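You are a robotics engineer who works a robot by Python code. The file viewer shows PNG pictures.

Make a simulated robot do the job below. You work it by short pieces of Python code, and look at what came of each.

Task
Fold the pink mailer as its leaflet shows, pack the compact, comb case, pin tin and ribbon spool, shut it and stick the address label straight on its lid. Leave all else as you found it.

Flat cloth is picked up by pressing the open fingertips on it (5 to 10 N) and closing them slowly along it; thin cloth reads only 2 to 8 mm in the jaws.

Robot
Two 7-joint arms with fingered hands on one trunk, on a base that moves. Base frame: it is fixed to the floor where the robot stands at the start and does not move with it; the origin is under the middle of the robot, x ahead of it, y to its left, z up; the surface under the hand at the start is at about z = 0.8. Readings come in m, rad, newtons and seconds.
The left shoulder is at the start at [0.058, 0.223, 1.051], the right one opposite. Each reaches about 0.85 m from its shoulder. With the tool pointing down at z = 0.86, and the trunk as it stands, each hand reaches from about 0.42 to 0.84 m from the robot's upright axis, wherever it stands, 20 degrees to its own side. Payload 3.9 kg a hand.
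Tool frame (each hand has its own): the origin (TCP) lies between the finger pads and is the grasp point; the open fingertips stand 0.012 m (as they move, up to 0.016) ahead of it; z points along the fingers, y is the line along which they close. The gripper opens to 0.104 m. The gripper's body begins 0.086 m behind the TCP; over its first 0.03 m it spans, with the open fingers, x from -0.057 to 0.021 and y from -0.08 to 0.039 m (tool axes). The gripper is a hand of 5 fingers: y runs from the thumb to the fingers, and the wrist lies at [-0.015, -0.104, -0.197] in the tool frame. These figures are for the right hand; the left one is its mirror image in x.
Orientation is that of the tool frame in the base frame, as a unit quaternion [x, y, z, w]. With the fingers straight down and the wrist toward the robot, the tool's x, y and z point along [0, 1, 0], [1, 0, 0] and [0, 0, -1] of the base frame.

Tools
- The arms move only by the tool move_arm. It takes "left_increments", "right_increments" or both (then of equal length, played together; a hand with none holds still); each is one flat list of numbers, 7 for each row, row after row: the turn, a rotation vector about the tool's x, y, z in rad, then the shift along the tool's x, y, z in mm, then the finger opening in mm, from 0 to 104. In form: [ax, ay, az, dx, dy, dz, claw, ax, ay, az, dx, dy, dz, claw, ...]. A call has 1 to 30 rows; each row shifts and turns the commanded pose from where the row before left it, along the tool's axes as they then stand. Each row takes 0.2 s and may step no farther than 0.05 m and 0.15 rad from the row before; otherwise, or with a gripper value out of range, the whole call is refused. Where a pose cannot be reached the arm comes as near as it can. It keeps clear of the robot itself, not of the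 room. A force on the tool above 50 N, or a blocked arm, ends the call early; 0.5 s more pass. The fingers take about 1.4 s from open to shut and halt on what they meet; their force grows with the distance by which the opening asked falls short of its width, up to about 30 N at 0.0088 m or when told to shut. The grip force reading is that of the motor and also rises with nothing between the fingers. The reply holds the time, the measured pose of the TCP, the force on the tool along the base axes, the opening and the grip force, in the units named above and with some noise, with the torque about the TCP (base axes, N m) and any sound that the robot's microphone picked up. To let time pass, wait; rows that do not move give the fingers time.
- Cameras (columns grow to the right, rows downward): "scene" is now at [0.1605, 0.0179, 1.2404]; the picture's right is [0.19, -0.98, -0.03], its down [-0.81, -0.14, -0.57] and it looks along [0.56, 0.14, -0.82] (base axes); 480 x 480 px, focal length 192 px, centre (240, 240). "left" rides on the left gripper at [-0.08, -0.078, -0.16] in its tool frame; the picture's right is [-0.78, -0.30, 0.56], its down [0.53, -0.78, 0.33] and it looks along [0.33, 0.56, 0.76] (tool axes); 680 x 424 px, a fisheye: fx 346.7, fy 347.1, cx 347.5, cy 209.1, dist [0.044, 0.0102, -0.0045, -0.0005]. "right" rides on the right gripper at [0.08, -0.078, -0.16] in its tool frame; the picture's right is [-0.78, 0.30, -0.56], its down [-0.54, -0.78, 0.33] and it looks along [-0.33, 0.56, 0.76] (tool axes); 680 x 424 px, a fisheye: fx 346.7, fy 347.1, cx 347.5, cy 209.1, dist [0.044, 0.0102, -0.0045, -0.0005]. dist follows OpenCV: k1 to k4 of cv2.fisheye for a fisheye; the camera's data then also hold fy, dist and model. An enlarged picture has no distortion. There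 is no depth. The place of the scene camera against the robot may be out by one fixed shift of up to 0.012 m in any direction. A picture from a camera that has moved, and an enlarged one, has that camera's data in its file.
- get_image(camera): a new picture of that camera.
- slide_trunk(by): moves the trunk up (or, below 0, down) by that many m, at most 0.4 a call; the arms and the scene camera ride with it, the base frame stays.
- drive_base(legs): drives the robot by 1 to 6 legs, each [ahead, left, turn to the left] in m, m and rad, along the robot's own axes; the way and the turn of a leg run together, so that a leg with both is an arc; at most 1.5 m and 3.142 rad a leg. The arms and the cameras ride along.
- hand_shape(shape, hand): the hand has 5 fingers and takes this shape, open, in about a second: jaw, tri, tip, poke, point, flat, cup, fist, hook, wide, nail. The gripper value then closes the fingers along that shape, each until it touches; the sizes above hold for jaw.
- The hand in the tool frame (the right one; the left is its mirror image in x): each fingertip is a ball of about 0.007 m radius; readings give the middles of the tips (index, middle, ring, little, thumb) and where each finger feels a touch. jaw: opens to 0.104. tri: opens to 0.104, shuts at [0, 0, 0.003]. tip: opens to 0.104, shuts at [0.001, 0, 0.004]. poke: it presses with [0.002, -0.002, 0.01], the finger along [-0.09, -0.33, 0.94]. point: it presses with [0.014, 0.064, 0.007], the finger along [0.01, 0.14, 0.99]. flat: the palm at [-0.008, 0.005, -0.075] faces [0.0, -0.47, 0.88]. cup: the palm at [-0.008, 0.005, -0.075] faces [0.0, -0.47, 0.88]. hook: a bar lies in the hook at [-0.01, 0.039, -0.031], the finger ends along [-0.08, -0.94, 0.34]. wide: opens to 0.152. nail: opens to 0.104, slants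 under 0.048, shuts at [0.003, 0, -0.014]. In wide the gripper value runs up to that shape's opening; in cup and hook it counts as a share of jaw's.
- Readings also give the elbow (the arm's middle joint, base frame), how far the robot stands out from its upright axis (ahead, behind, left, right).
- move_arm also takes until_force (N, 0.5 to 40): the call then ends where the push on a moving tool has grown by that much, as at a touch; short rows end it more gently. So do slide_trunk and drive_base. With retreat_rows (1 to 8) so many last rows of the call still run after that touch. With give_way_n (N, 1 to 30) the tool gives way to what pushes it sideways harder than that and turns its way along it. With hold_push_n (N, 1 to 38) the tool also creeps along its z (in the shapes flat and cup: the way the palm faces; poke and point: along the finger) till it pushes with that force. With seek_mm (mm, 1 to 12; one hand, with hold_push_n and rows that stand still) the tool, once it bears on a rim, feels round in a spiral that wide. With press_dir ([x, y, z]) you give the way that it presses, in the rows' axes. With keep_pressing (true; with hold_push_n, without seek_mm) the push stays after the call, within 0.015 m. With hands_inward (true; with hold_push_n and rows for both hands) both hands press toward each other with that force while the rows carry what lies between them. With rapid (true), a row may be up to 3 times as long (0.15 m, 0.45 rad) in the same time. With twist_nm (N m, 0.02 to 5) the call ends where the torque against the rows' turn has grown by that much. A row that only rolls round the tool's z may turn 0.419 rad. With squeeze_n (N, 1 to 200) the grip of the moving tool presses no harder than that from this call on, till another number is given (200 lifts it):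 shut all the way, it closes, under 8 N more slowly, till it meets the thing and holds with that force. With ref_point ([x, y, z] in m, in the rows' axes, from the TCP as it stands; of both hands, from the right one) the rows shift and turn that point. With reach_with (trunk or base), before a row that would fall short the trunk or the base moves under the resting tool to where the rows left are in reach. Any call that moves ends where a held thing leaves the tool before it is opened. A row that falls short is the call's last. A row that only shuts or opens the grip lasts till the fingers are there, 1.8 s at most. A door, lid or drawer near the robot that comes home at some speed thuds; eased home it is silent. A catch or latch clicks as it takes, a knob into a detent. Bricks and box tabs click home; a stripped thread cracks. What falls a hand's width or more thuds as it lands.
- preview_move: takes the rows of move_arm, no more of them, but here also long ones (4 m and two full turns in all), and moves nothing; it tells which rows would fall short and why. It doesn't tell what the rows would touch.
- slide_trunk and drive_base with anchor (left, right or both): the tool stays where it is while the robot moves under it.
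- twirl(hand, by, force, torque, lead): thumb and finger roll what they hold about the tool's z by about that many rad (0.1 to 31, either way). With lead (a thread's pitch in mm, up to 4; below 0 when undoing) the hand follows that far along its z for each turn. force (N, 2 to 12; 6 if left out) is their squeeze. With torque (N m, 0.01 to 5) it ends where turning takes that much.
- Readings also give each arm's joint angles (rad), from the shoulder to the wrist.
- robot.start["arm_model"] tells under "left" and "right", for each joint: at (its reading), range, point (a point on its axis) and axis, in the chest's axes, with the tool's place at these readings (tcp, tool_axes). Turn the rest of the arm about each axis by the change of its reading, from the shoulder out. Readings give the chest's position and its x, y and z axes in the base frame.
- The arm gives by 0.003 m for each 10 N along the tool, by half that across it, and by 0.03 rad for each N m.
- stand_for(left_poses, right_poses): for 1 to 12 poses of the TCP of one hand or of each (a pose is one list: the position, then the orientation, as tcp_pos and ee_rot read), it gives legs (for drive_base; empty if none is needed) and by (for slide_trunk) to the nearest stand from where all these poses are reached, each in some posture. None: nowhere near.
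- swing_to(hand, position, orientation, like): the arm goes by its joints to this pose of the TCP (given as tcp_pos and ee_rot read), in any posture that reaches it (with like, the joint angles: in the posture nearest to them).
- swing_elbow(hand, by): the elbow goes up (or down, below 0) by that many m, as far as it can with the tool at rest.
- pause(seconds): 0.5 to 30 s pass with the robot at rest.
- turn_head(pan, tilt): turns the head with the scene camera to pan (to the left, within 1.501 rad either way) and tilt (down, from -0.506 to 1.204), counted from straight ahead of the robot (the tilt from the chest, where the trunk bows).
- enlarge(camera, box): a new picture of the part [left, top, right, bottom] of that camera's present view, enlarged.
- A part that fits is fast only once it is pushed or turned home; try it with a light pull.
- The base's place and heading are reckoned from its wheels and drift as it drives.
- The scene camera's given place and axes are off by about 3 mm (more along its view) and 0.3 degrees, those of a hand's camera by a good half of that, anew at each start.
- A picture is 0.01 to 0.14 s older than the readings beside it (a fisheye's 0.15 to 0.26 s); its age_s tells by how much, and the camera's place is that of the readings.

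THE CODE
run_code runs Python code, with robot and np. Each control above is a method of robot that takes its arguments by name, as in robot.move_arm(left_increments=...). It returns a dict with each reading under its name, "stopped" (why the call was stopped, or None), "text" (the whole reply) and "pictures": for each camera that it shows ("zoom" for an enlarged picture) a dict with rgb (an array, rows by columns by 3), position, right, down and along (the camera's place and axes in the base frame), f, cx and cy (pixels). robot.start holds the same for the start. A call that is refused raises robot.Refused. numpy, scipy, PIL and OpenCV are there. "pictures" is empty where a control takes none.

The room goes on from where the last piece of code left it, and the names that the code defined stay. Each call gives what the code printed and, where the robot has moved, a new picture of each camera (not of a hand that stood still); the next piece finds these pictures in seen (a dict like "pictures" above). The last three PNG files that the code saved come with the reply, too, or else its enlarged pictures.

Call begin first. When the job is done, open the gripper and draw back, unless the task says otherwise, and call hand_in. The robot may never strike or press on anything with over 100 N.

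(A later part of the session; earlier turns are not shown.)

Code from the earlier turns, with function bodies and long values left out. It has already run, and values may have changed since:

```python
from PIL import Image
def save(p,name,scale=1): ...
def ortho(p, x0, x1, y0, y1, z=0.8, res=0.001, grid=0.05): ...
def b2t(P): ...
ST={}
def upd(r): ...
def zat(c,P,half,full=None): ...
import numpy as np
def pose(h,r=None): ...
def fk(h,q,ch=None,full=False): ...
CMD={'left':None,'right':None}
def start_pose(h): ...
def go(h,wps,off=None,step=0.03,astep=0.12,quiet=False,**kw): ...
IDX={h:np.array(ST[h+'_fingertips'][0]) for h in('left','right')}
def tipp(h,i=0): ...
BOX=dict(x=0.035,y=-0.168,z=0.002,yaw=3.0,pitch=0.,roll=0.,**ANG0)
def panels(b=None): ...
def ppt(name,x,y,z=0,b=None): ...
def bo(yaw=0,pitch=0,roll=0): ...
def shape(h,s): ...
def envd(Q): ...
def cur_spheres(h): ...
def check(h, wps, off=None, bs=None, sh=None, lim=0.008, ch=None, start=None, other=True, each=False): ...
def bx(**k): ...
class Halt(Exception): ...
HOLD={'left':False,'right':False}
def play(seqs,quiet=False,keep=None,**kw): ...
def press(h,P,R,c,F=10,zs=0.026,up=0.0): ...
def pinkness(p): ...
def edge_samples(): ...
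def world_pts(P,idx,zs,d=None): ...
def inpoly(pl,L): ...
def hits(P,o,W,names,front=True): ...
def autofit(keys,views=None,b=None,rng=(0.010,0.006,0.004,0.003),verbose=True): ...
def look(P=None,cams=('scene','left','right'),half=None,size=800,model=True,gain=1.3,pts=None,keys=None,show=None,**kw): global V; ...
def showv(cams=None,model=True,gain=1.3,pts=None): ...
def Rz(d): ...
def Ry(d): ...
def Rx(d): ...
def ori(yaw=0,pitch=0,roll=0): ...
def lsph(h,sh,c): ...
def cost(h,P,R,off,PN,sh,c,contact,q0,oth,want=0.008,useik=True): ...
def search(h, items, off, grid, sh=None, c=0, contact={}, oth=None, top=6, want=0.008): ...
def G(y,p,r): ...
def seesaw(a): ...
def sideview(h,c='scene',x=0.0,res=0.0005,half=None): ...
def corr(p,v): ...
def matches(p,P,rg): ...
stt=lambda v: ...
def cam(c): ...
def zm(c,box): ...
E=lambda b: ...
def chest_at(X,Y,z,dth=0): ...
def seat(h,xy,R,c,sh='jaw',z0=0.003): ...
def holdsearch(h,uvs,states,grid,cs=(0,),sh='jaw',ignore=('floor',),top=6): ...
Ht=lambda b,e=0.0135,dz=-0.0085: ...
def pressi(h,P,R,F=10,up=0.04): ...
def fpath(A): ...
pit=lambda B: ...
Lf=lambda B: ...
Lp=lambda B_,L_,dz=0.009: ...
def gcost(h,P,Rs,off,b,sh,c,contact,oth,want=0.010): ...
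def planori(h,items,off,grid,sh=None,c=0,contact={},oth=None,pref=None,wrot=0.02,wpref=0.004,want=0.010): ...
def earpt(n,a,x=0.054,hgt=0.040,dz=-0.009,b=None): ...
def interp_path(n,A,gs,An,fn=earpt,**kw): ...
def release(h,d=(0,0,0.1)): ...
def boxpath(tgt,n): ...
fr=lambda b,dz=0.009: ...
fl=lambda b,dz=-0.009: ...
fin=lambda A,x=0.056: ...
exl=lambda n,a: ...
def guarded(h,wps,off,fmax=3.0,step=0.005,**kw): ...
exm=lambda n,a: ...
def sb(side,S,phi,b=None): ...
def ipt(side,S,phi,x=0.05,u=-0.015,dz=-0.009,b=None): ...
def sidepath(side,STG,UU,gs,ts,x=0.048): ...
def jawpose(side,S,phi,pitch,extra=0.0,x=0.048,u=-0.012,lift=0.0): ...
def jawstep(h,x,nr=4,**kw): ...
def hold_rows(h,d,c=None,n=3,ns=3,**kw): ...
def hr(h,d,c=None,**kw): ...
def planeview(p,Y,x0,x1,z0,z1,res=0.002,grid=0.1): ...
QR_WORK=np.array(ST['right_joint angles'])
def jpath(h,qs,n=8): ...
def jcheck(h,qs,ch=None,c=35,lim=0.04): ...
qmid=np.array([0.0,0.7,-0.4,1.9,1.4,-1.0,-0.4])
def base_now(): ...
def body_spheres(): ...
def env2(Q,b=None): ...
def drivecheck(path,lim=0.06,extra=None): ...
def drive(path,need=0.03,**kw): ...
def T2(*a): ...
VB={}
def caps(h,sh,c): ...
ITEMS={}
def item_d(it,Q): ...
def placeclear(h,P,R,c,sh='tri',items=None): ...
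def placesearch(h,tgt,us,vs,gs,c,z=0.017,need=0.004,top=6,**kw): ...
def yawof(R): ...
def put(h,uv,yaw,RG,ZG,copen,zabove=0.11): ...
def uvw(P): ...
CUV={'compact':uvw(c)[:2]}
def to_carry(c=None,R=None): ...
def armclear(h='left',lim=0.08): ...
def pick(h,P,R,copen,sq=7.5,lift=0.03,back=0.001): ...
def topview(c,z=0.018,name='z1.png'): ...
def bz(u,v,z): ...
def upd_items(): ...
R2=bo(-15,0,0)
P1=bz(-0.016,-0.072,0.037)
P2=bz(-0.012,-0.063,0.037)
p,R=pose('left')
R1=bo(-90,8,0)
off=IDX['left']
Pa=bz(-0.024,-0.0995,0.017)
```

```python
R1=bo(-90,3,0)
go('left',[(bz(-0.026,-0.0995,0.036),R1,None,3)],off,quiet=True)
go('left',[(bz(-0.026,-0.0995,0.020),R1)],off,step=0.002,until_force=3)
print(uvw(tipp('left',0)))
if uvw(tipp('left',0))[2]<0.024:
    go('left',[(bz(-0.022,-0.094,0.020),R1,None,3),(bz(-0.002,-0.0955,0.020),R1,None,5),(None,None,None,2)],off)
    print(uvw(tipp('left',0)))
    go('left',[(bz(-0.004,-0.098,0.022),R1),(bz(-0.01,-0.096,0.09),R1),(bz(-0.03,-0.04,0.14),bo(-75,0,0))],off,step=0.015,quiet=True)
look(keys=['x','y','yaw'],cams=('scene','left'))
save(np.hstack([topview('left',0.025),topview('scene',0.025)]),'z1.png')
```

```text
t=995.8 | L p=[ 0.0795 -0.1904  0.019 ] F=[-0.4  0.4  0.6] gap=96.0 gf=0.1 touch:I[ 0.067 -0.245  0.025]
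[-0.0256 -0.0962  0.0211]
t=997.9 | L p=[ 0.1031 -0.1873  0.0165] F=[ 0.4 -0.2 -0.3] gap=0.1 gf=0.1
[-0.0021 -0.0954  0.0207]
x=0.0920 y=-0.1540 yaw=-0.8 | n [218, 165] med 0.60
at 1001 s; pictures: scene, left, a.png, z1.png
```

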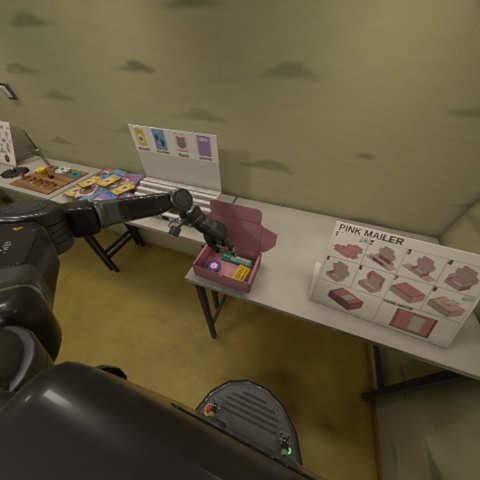

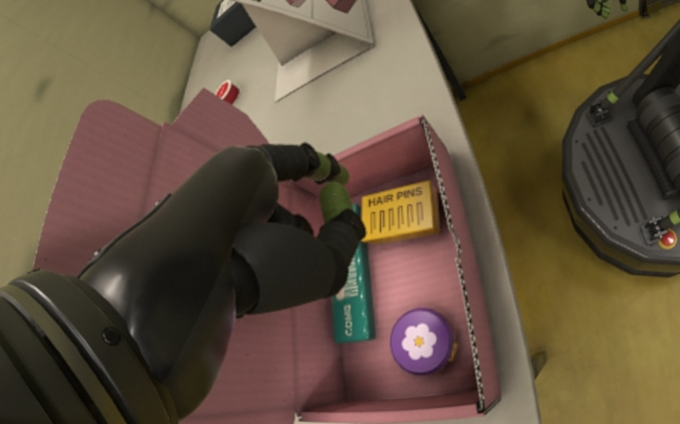

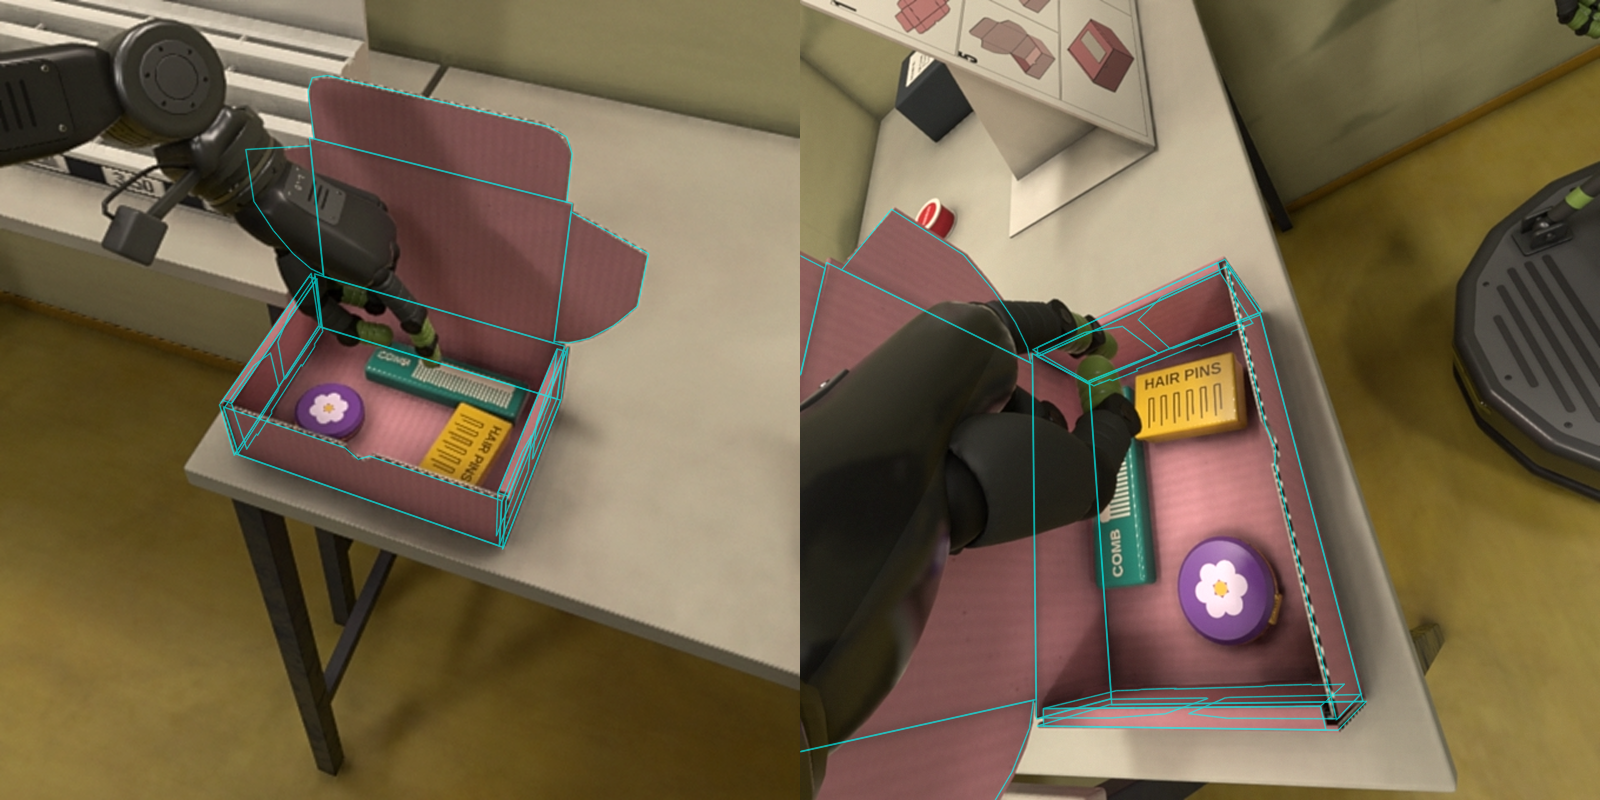

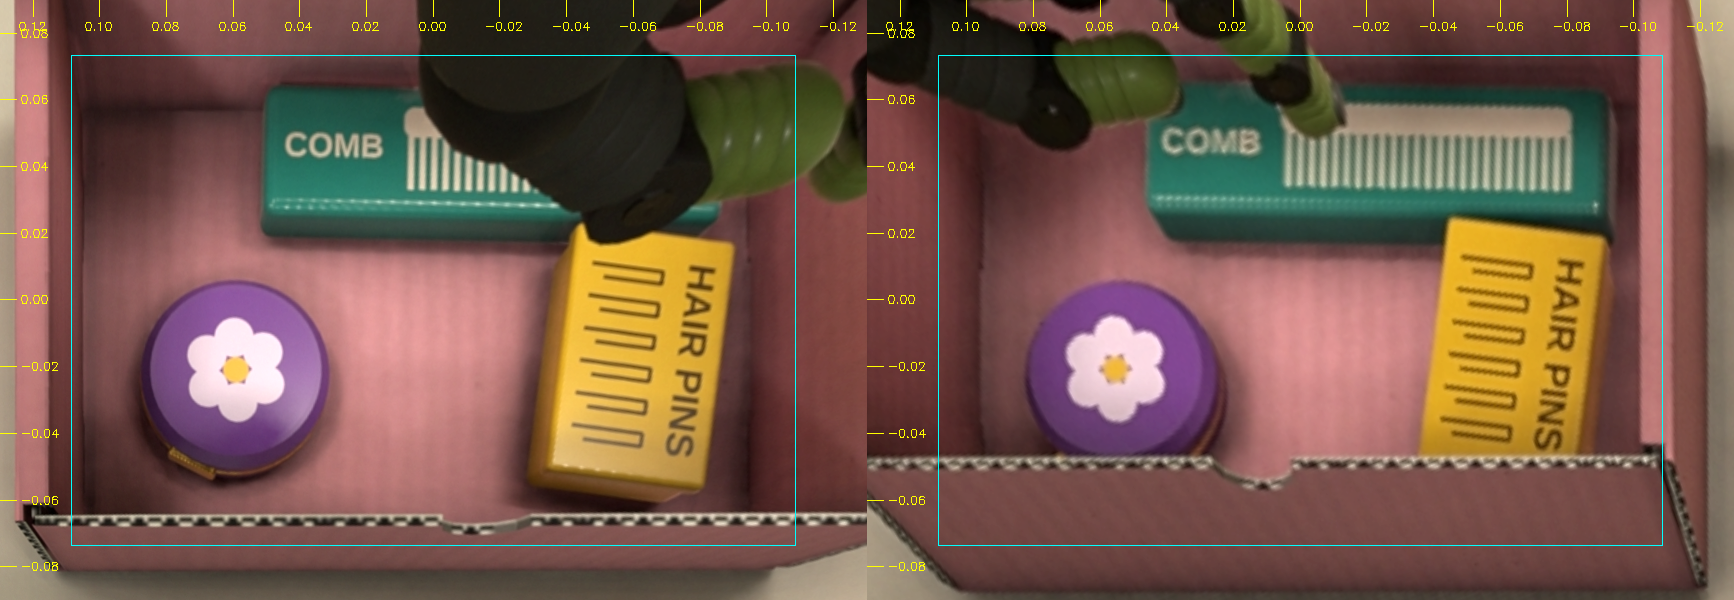

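```python
CUV['tin']=np.array([-0.016,-0.0625,-7.5]); upd_items()
shape('left','tri')
to_carry(72)
drive([(-0.22,-0.55,0),(-0.22,-0.55,-30),(-0.18,-0.58,-30)])
upd(robot.turn_head(pan=0.3,tilt=0.8))
Ps=np.array([0.391,-0.589,0.021]); Rs_=ori(-70,0,0)
wps=[([0.40,-0.60,0.22],Rs_,72),(Ps+[0,0,0.06],Rs_,72)]
check('left',wps+[(Ps,Rs_,72)],lim=0.02)
go('left',wps[:1],quiet=True); armclear()
```

```text
[ 1.67  1.13 -1.55  1.96  1.49 -0.88  0.04] [-0.2431  0.1152  0.4896]
0 (np.float64(-0.22), np.float64(-0.55), np.float64(0.0)) box:l.M=46 box:l.T=46 box:l.I=49
1 (np.float64(-0.22), np.float64(-0.55), np.float64(-30.0)) clear
2 (np.float64(-0.18), np.float64(-0.58), np.float64(-30.0)) clear
base [-0.215 -0.554 -0.175]  
base [ -0.218  -0.552 -29.969]  
base [ -0.184  -0.578 -29.911]  
0 ok m0.59 
1 ok m0.87 T:upper=9 T:fore=17
2 ok m1.03 T:upper=-21 T:fore=-13 table:T=10 table:I=10 table:M=10
elbow [ 0.228 -0.242  0.457] [ 1.49  1.06 -1.62  1.64  1.61 -0.82 -0.15] {}
at 1014 s; pictures: scene, right, left
```

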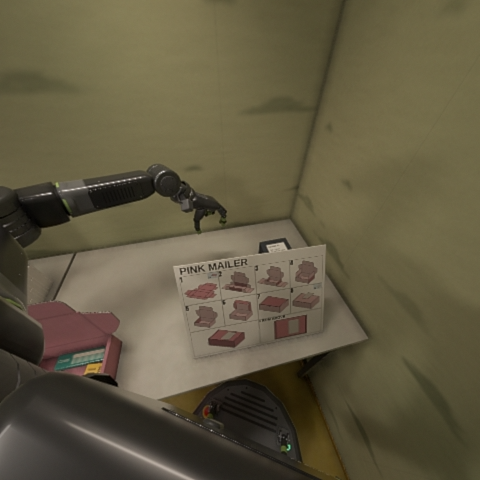

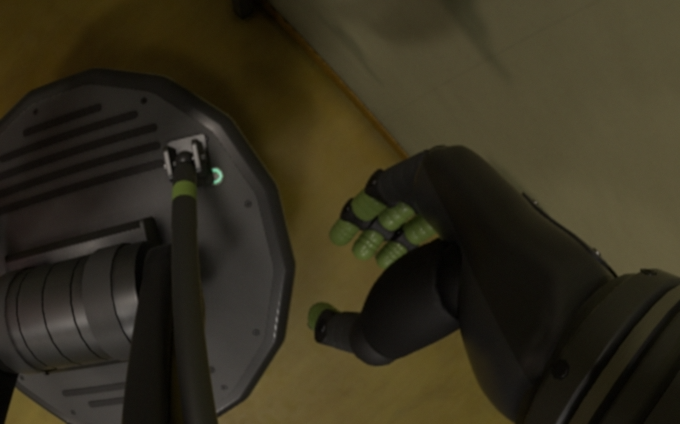

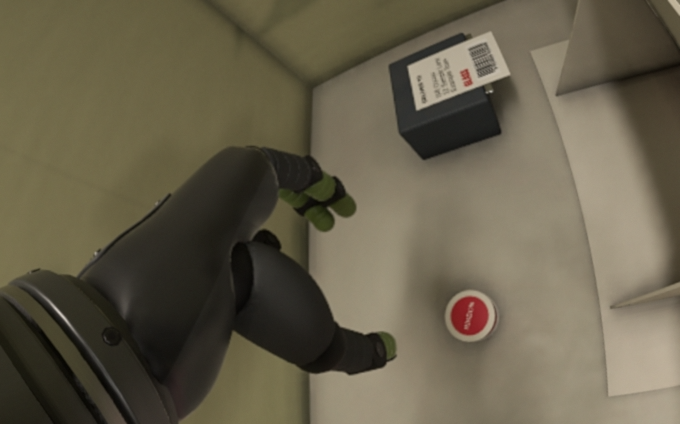

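```python
drive([(-0.17,-0.635,-35)])
go('left',[([0.40,-0.61,0.15],Rs_,72)],quiet=True); armclear()
e=b2t(np.array(ST['left_elbow']))
upd(robot.swing_elbow(hand='left',by=0.03)); CMD['left']=None
go('left',[(Ps+[0,0,0.06],Rs_,72)],quiet=True); armclear()
z=zat('left',Ps,80); o1=ortho(z,0.34,0.44,-0.64,-0.54,z=0.027,res=0.0002,grid=0.02); save(np.array(o1),'z1.png'); save(z,'z0.png'); VB['s1']=z
```

```text
0 (np.float64(-0.17), np.float64(-0.635), np.float64(-35.0)) clear
base [ -0.168  -0.635 -34.839]  
elbow [ 0.228 -0.259  0.44 ] [ 1.32  1.31 -1.66  1.77  1.57 -0.62 -0.21] {'leaflet:C': 61}
elbow [ 0.242 -0.277  0.454] [ 1.51  1.25 -2.13  1.7   1.66 -0.33 -0.29] {'table:I': 68, 'leaflet:C': 33}
at 1019 s; pictures: scene, right, left, z1.png, z0.png
```

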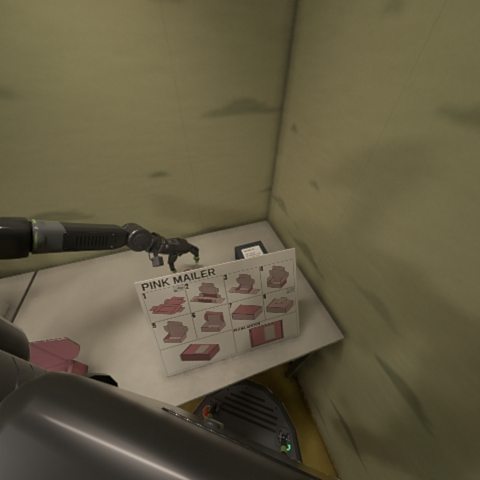

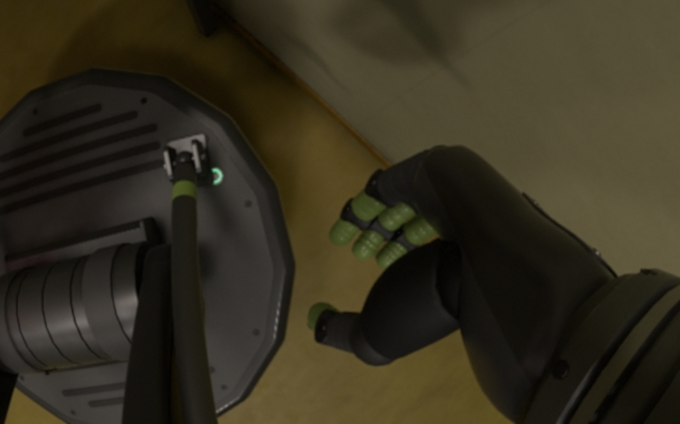

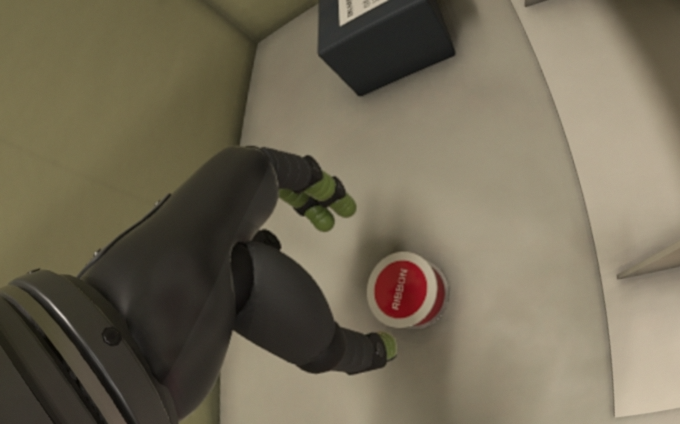

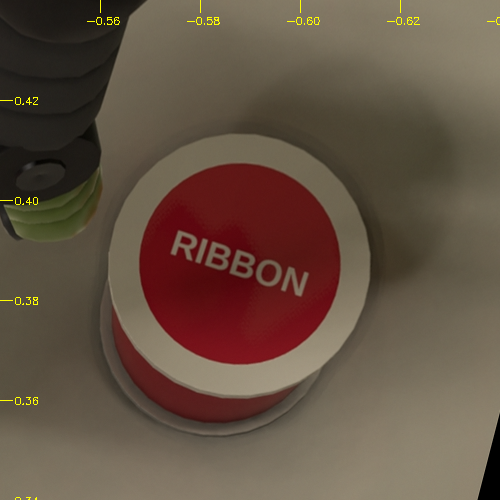

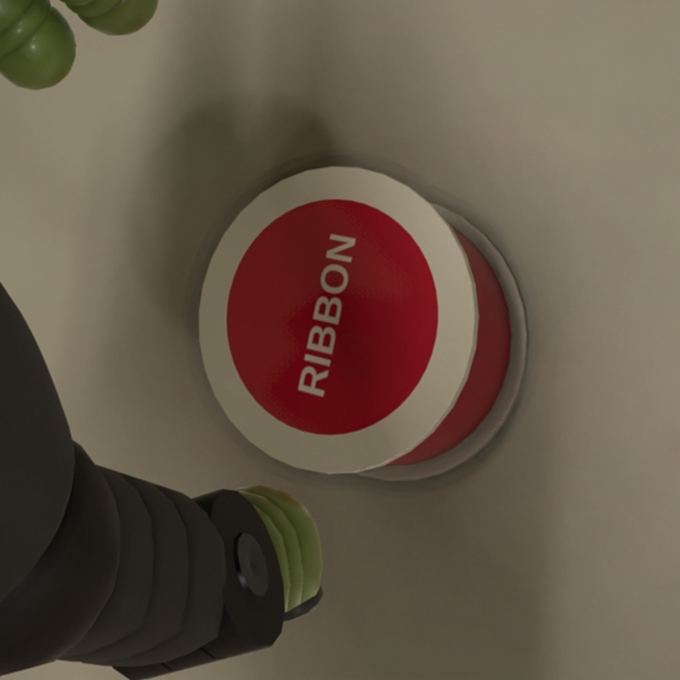

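```python
Ps=np.array([0.3875,-0.588,0.021])
go('left',[(Ps+[0,0,0.02],Rs_,72)],step=0.012,quiet=True)
go('left',[(Ps,Rs_,72)],step=0.004,until_force=2,quiet=True); armclear()
r=go('left',[(None,None,0,1),(None,None,0,3)],squeeze_n=7.5,keep=True)
HOLD['left']=True; pg,RG=pose('left'); ZG=pg[2]; p,R=start_pose('left')
r=go('left',[(p+[0,0,0.03],R,0),(None,None,0,3)],step=0.008)
```

```text
elbow [ 0.254 -0.297  0.424] [ 1.32  1.17 -2.1   1.59  1.74 -0.18 -0.4 ] {'table:I': 9, 'leaflet:C': 54}
t=1024.4 | L p=[ 0.3856 -0.5879  0.0204] F=[-0.1  0.  -0. ] gap=40.3 gf=7.2 touch:I[ 0.388 -0.61   0.017],M[ 0.401 -0.607  0.017],T[ 0.376 -0.566  0.019]
t=1025.9 | L p=[ 0.3878 -0.5912  0.0493] F=[-0.1  0.1 -0.5] gap=40.5 gf=7.5 touch:I[ 0.39  -0.613  0.046],M[ 0.403 -0.608  0.045],T[ 0.378 -0.569  0.047]
at 1026 s; pictures: scene, left
```

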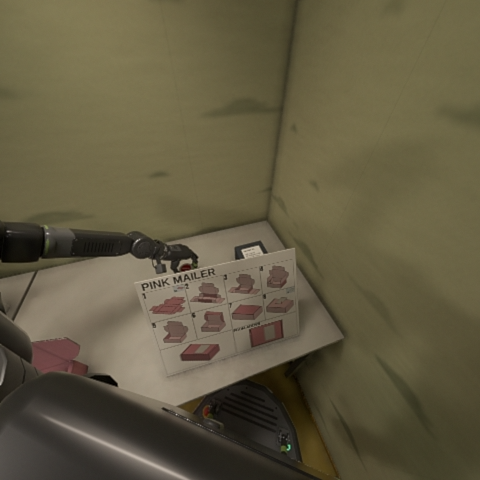

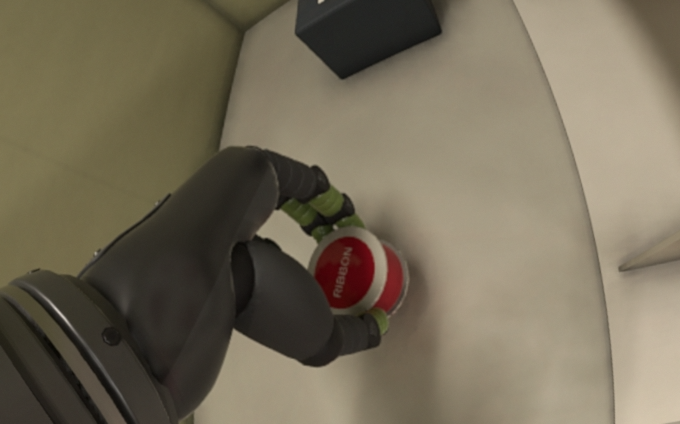

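```python
X,Y,d=base_now(); Pcar=np.array([X,Y,0])+Rz(d)@[0.48,0.22,0.335]
wps=[([0.42,-0.61,0.10],Rz(-10)@RG,0),([0.42,-0.64,0.22],Rz(-10)@RG,0),(Pcar,ori(d-45,0,0),0)]
go('left',wps,quiet=True); armclear()
drive([(-0.22,-0.55,-35),(-0.22,-0.55,0),(-0.40,-0.38,0)])
upd(robot.turn_head(pan=0.35,tilt=0.8))
look(keys=['x','y','yaw'],cams=('scene','left')); upd_items()
placesearch('left',(-0.012,-0.005),np.arange(-0.024,0.0,0.004),[-0.005],[(y,0,0) for y in range(-50,31,10)],59,z=ZG+0.003,top=8)
```

```text
elbow [ 0.266 -0.33   0.522] [ 1.9   1.07 -1.8   1.84  1.76 -0.94 -0.04] {}
0 (np.float64(-0.22), np.float64(-0.55), np.float64(-35.0)) clear
1 (np.float64(-0.22), np.float64(-0.55), np.float64(0.0)) clear
2 (np.float64(-0.4), np.float64(-0.38), np.float64(0.0)) box:l.M=47 box:l.T=49 box:l.I=50
base [ -0.22   -0.553 -35.011]  
base [-0.221 -0.552  0.856]  
base [-0.395 -0.373 -0.29 ]  
x=0.0924 y=-0.1514 yaw=-0.5 | n [229, 210] med 0.78
(np.float64(0.007500000000000001), np.float64(-0.016), -0.005, (20, 0, 0), (0.0033, 'comb:I'))
(np.float64(0.0085), np.float64(-0.016), -0.005, (10, 0, 0), (0.0031, 'comb:I'))
(np.float64(0.010499999999999999), np.float64(-0.016), -0.005, (-30, 0, 0), (0.0027, 'tin:I'))
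(np.float64(0.010499999999999999), np.float64(-0.016), -0.005, (0, 0, 0), (0.0027, 'comb:M'))
(np.float64(0.0105), np.float64(-0.02), -0.005, (20, 0, 0), (0.0035, 'F:T'))
(np.float64(0.013), np.float64(-0.016), -0.005, (-20, 0, 0), (0.0022, 'comb:M'))
(np.float64(0.014), np.float64(-0.016), -0.005, (-10, 0, 0), (0.002, 'comb:M'))
(np.float64(0.0155), np.float64(-0.02), -0.005, (-20, 0, 0), (0.0025, 'F:T'))
at 1036 s; pictures: scene, right, left, a.png
```

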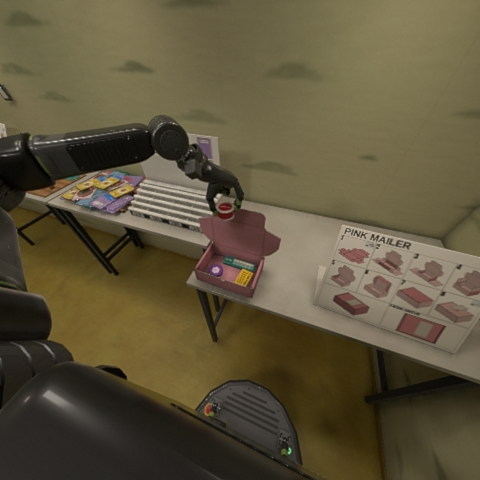

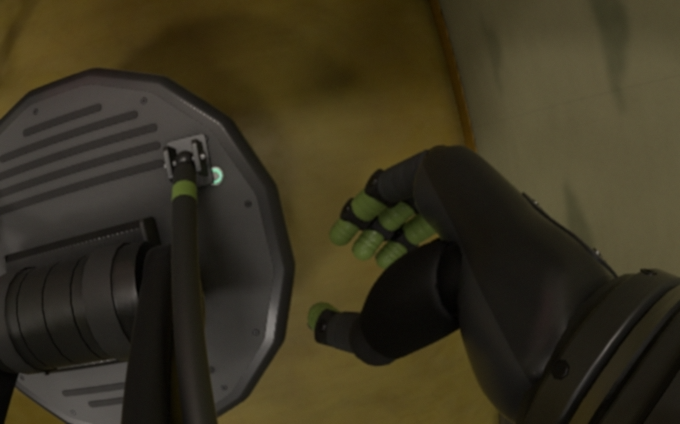

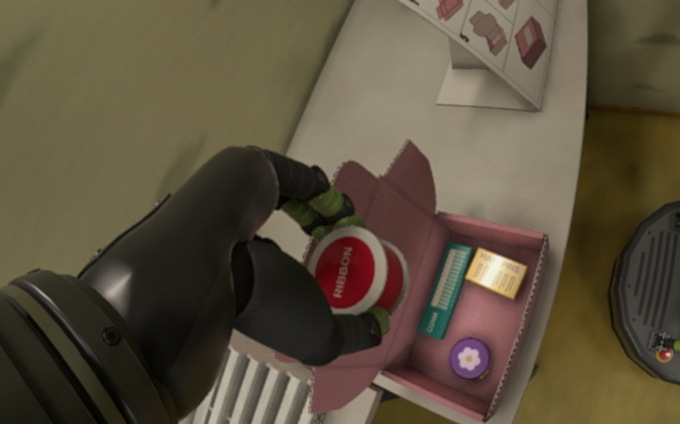

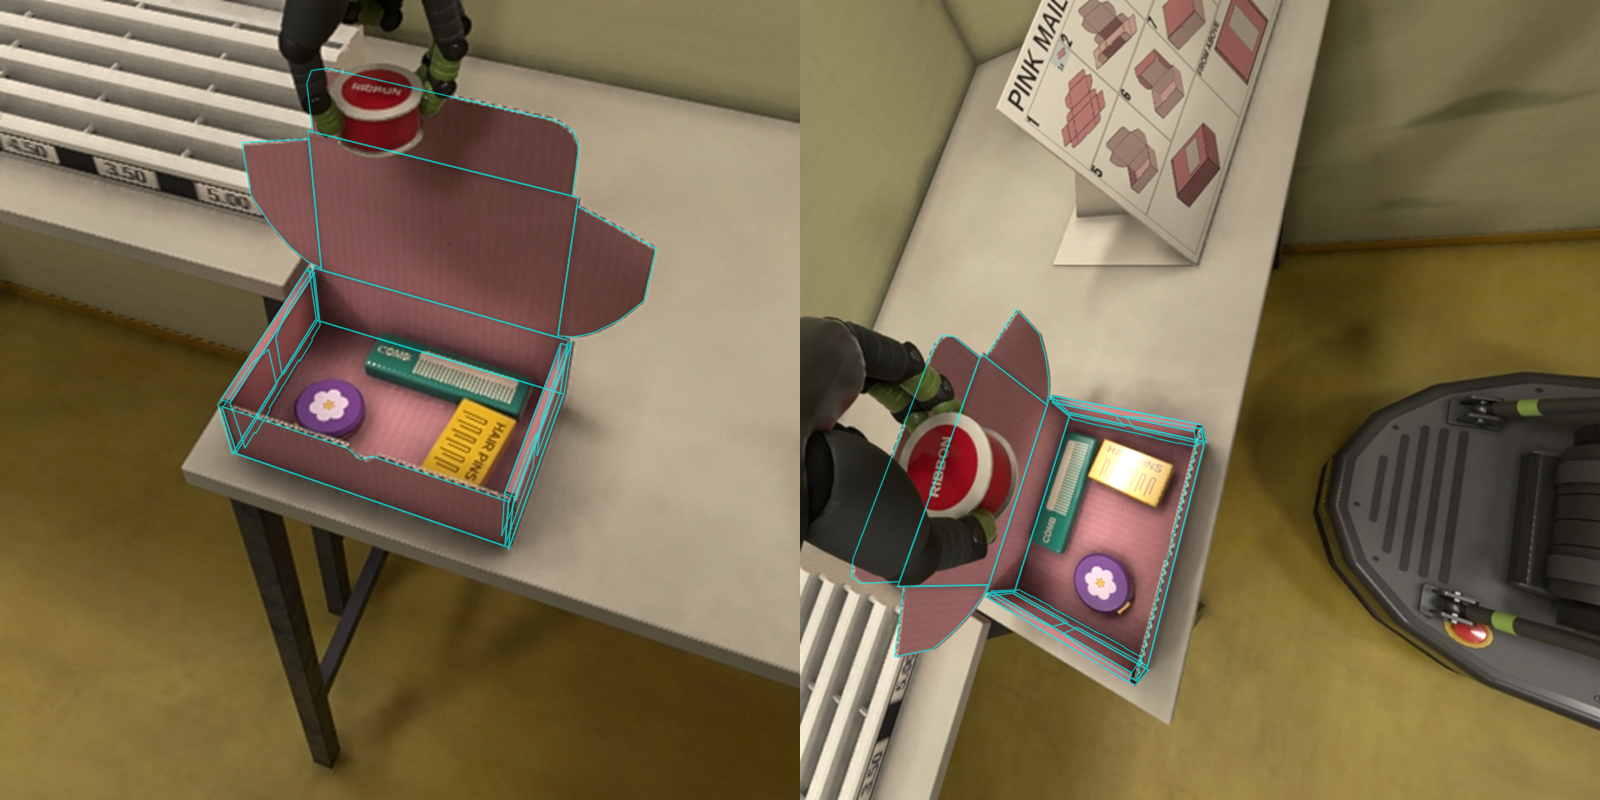

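```python
R=Rz(-25+BOX['yaw']-yawof(RG))@RG; P=bz(-0.015,-0.004,0.12)
go('left',[(P+[-0.01,0.0,0.18],R,0),(P,R,0)],quiet=True)
look(keys=['x','y','yaw'],cams=('scene','left')); upd_items()
p=put('left',(-0.015,-0.004),-25,RG,ZG,58)
p,R=start_pose('left')
go('left',[(p+[0,0,0.04],R,58),(p+[-0.03,0.04,0.10],bo(-60,0,0),58)],quiet=True)
look(keys=['x','y','yaw','F','B','L'],cams=('scene','left'))
save(np.hstack([topview('left',0.025),topview('scene',0.025)]),'z1.png')
```

```text
x=0.0932 y=-0.1526 yaw=-0.4 | n [220, 163] med 0.74
clearance (0.0024, 'comb:M')
t=1042.9 | L p=[ 0.0785 -0.1566  0.0224] F=[-0.   0.6  0.7] gap=40.4 gf=7.7 touch:I[ 0.096 -0.171  0.019],M[ 0.102 -0.158  0.019],T[ 0.057 -0.147  0.021] STOPPED: stopped in row 10 (left hand): the force on the tool changed by as much as was asked; the commanded pose now l
t=1044.7 | L p=[ 0.0771 -0.1544  0.023 ] F=[-0.3  0.1  0.3] gap=57.6 gf=0.1
x=0.0920 y=-0.1506 yaw=-0.9 F=89.3 B=88.7 L=-1.8 | n [215, 239] med 0.65
at 1048 s; pictures: scene, left, a.png, z1.png
```

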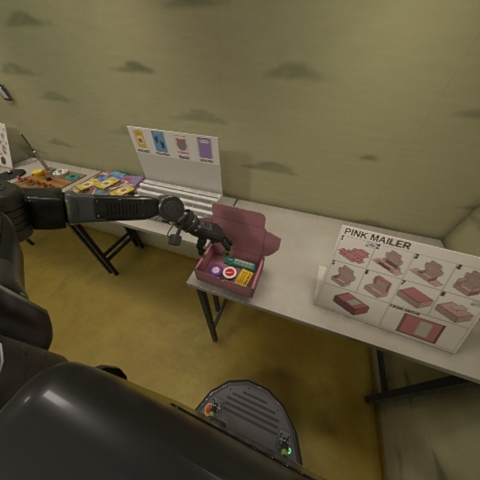

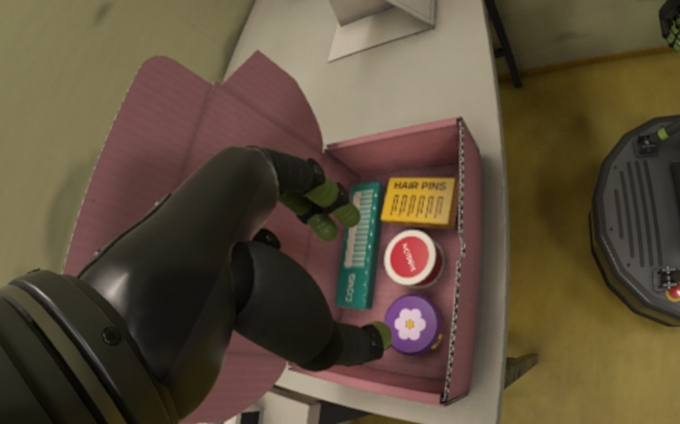

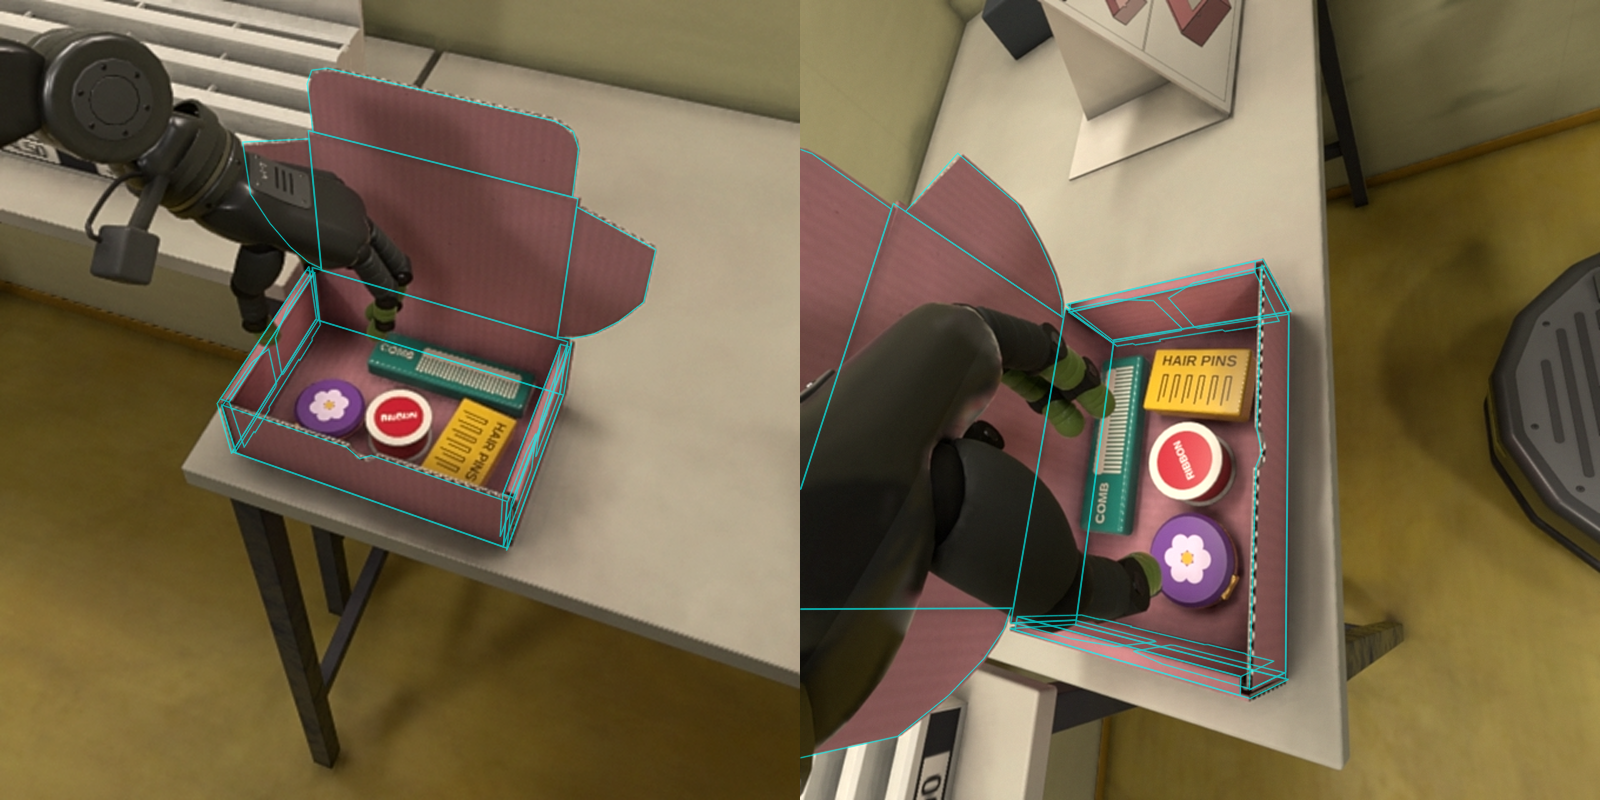

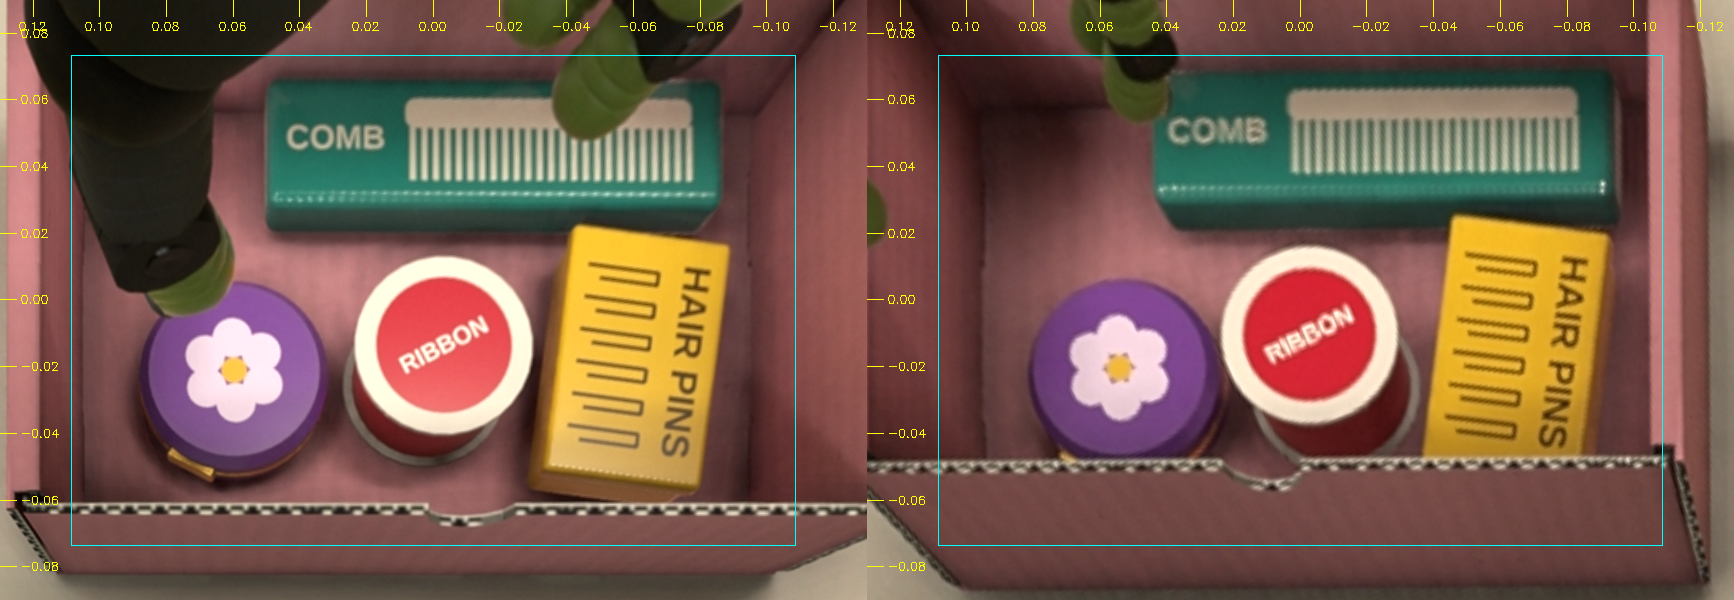

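```python
CUV['spool']=np.array([-0.014,-0.003]); ITEMS['spool']=dict(r=0.0265,h=0.027); CUV['comb']=np.array([0.054,-0.019]); upd_items()
go('left',[([-0.01,-0.12,0.22],bo(-55,5,0),58)],quiet=True,squeeze_n=200)
drive([(-0.48,-0.15,0)])
upd(robot.turn_head(pan=0.0,tilt=0.78))
print(pose('left')[0])
qs=jpath('right',[ST['right_joint angles'],qmid,QR_WORK])
jcheck('right',qs)
go('right',[(*fk('right',q),35) for q in qs])
print(np.round(ST['right_joint angles'],2)); armclear('right'); armclear('left')
look(keys=['x','y','yaw','B','L'])
```

```text
0 (np.float64(-0.48), np.float64(-0.15), np.float64(0.0)) clear
base [-0.477 -0.142 -0.633]  
[-0.0936  0.1081  0.2232]
clear
t=1062.5 | R p=[-0.0076 -0.3129  0.2457] F=[ 0.3  0.7 -0.5] gap=36.5 gf=0.0
[ 0.74  0.72 -0.51  1.75  1.46 -1.34 -0.59]
elbow [-0.289 -0.579  0.297] [ 0.74  0.72 -0.51  1.75  1.46 -1.34 -0.59] {}
elbow [-0.387  0.391  0.479] [ 1.73  1.37 -1.96  2.08  1.78 -0.65 -0.43] {}
x=0.0925 y=-0.1485 yaw=-0.6 B=87.4 L=0.2 | n [242, 245, 209] med 0.90
at 1063 s; pictures: scene, right, left
```

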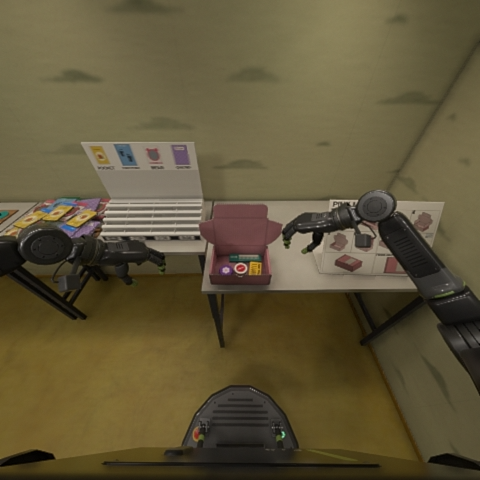

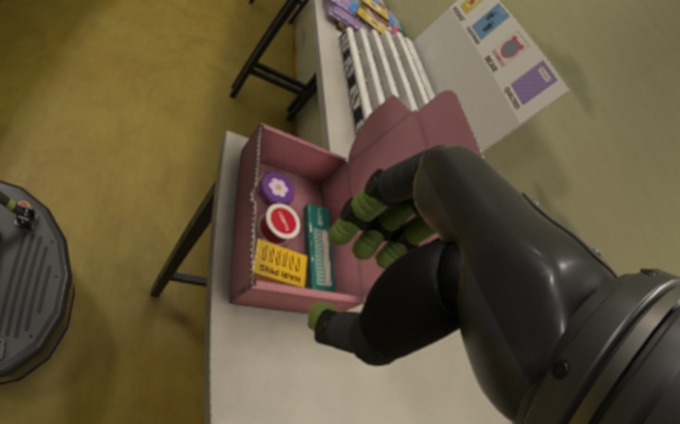

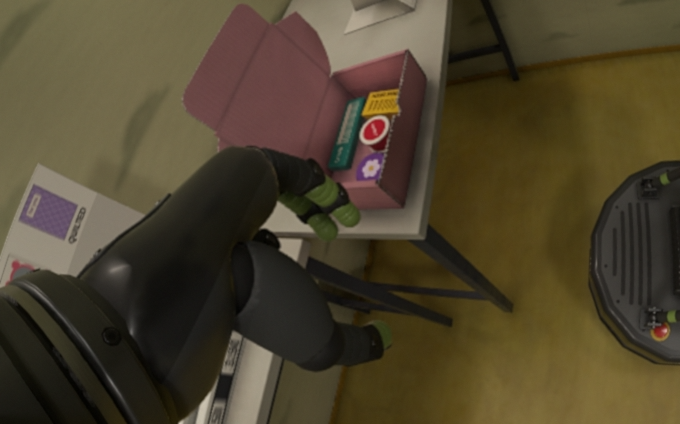

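```python
print(ppt('L',0.1456,0,0),ppt('L',0.1456,0,0.01),ppt('T',0.0616,0,0),ppt('DL',0.045,-0.108,-0.009),ppt('DR',0.045,0.108,-0.009), np.round(panels(BOX)['DR'][1],3))
go('left',[([-0.05,0.08,0.25],bo(-60,10,0),58)],quiet=True); shape('left','point')
drive([(-0.40,-0.15,0)])
look(keys=['x','y','yaw','B','L','T'])
def lidpinch(h,v,x=0.137,pitch=0):
    P=ppt('L',x,0,0)+Rz(BOX['yaw'])@[0,v,0]; M=panels(BOX)['L'][0]; lean=np.degrees(np.arcsin((Rz(-BOX['yaw'])@M[:3,0])[0]))
    return P,bo(0,pitch-lean,0)
Pp,Rp=lidpinch('right',0.02)
print(Pp)
check('right',[(Pp+[-0.03,-0.08,0.10],Rp,35),(Pp+[0,0,0.095],Rp,35),(Pp,Rp,35),(Pp,Rp,3)],lim=0.012)
```

```text
[ 0.1765 -0.1493  0.2155] [ 0.1665 -0.1492  0.2159] [ 0.1758 -0.1493  0.2771] [0.1855 0.0006 0.1776] [ 0.1824 -0.2994  0.1776] [[0.    0.002]
 [0.012 0.005]
 [0.028 0.017]
 [0.045 0.038]
 [0.06  0.065]
 [0.06  0.118]
 [0.    0.138]]
0 (np.float64(-0.4), np.float64(-0.15), np.float64(0.0)) clear
base [-0.402 -0.156 -0.06 ]  
x=0.0949 y=-0.1485 yaw=-0.5 B=87.2 L=-1.0 T=9.8 | n [241, 266, 167] med 1.03
[ 0.1827 -0.1293  0.2067]
0 ok m0.59 T:M=10 T:I=11
1 ok m0.54 
2 ok m0.54 T:T=9 T:P=12
3 ok m0.54 L:T=-1 L:I=-1 L:M=-1 L:R=-1 T:L=-1 L:L=-0 T:T=1 T:R=2 T:I=4 T:M=5 T:P=12
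at 1067 s; pictures: scene, right, left
```

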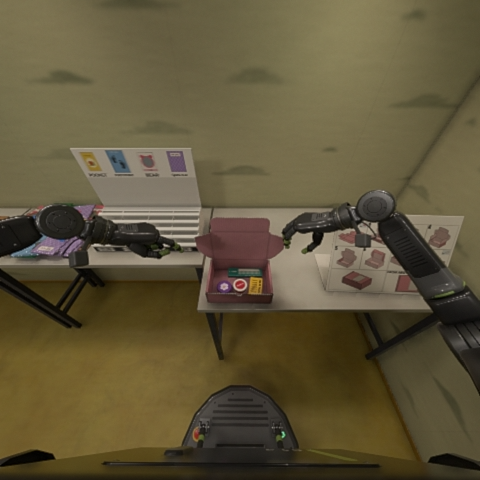

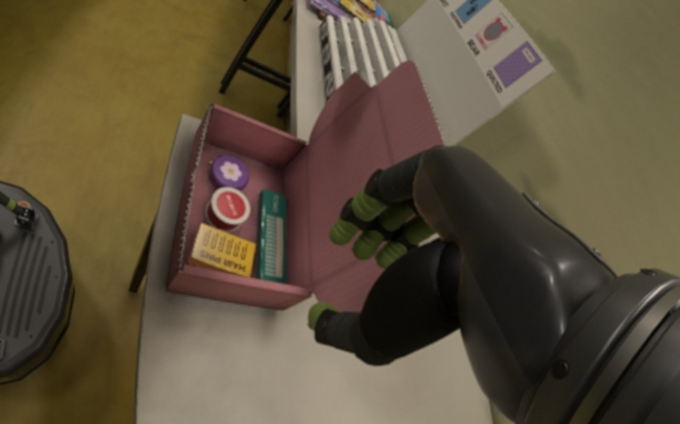

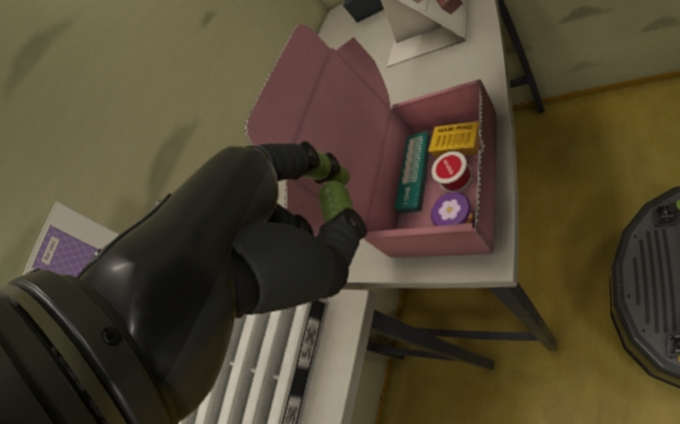

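```python
go('right',[(Pp+[-0.08,-0.12,0.11],bo(35,0,0),45),(Pp+[0,0,0.105],Rp,45)],quiet=True)
armclear('right')
look(keys=['x','y','yaw','B','L','T'])
save(np.array(Image.open('a.png')),'z0.png')
```

```text
elbow [-0.075 -0.37   0.392] [ 1.28  0.03 -0.95  1.26  0.56 -1.68  0.89] {'box:M': 33}
x=0.0923 y=-0.1488 yaw=0.1 B=88.0 L=-0.6 T=3.2 | n [274, 267, 122] med 0.75
at 1071 s; pictures: scene, right
```

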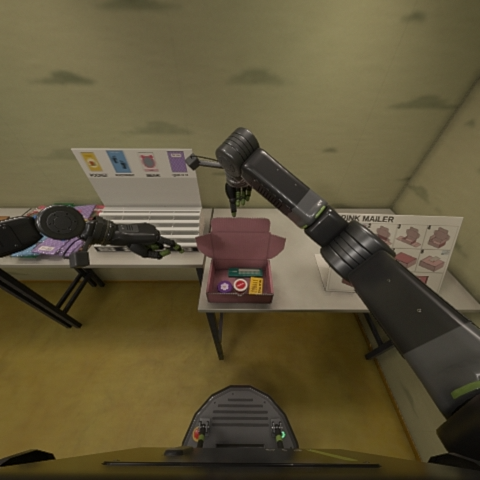

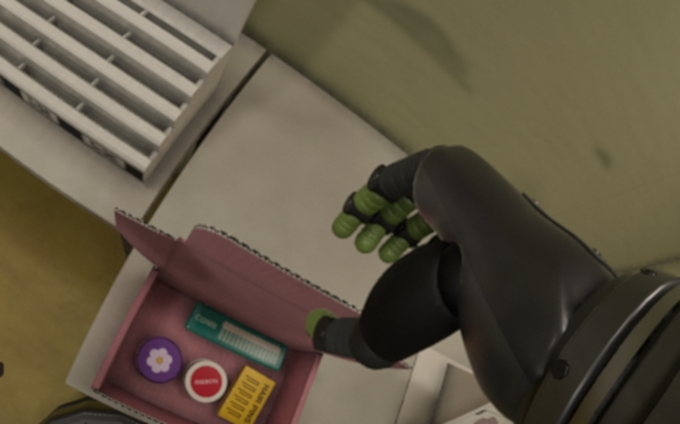

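```python
Pp,Rp=lidpinch('right',0.02,x=0.134)
go('right',[(Pp+[0,0,0.09],Rp,45),(Pp+[0,0,0.012],Rp,45)],step=0.015,quiet=True)
go('right',[(Pp,Rp,45)],step=0.003,until_force=2)
r=go('right',[(None,None,20,1),(None,None,20,2)],keep=True,quiet=True)
r=go('right',[(None,None,0,1),(None,None,0,3)],squeeze_n=20,keep=True)
look(keys=['x','y','yaw','B','L','T'],size=640)
```

```text
t=1074.1 | R p=[ 0.1764 -0.1309  0.2061] F=[ 0.1  0.3 -0.3] gap=44.5 gf=0.0
t=1077.7 | R p=[ 0.1763 -0.131   0.2057] F=[ 0.1 -0.1 -0. ] gap=0.0 gf=19.6 touch:I[ 0.176 -0.13   0.202],M[ 0.175 -0.141  0.201],R[ 0.174 -0.158  0.205],T[ 0.173 -0.131  0.202]
x=0.0914 y=-0.1441 yaw=-4.2 B=88.5 L=-1.2 T=4.1(+-2) | n [213, 248, 107] med 0.72
at 1078 s; pictures: scene, right, a.png
```

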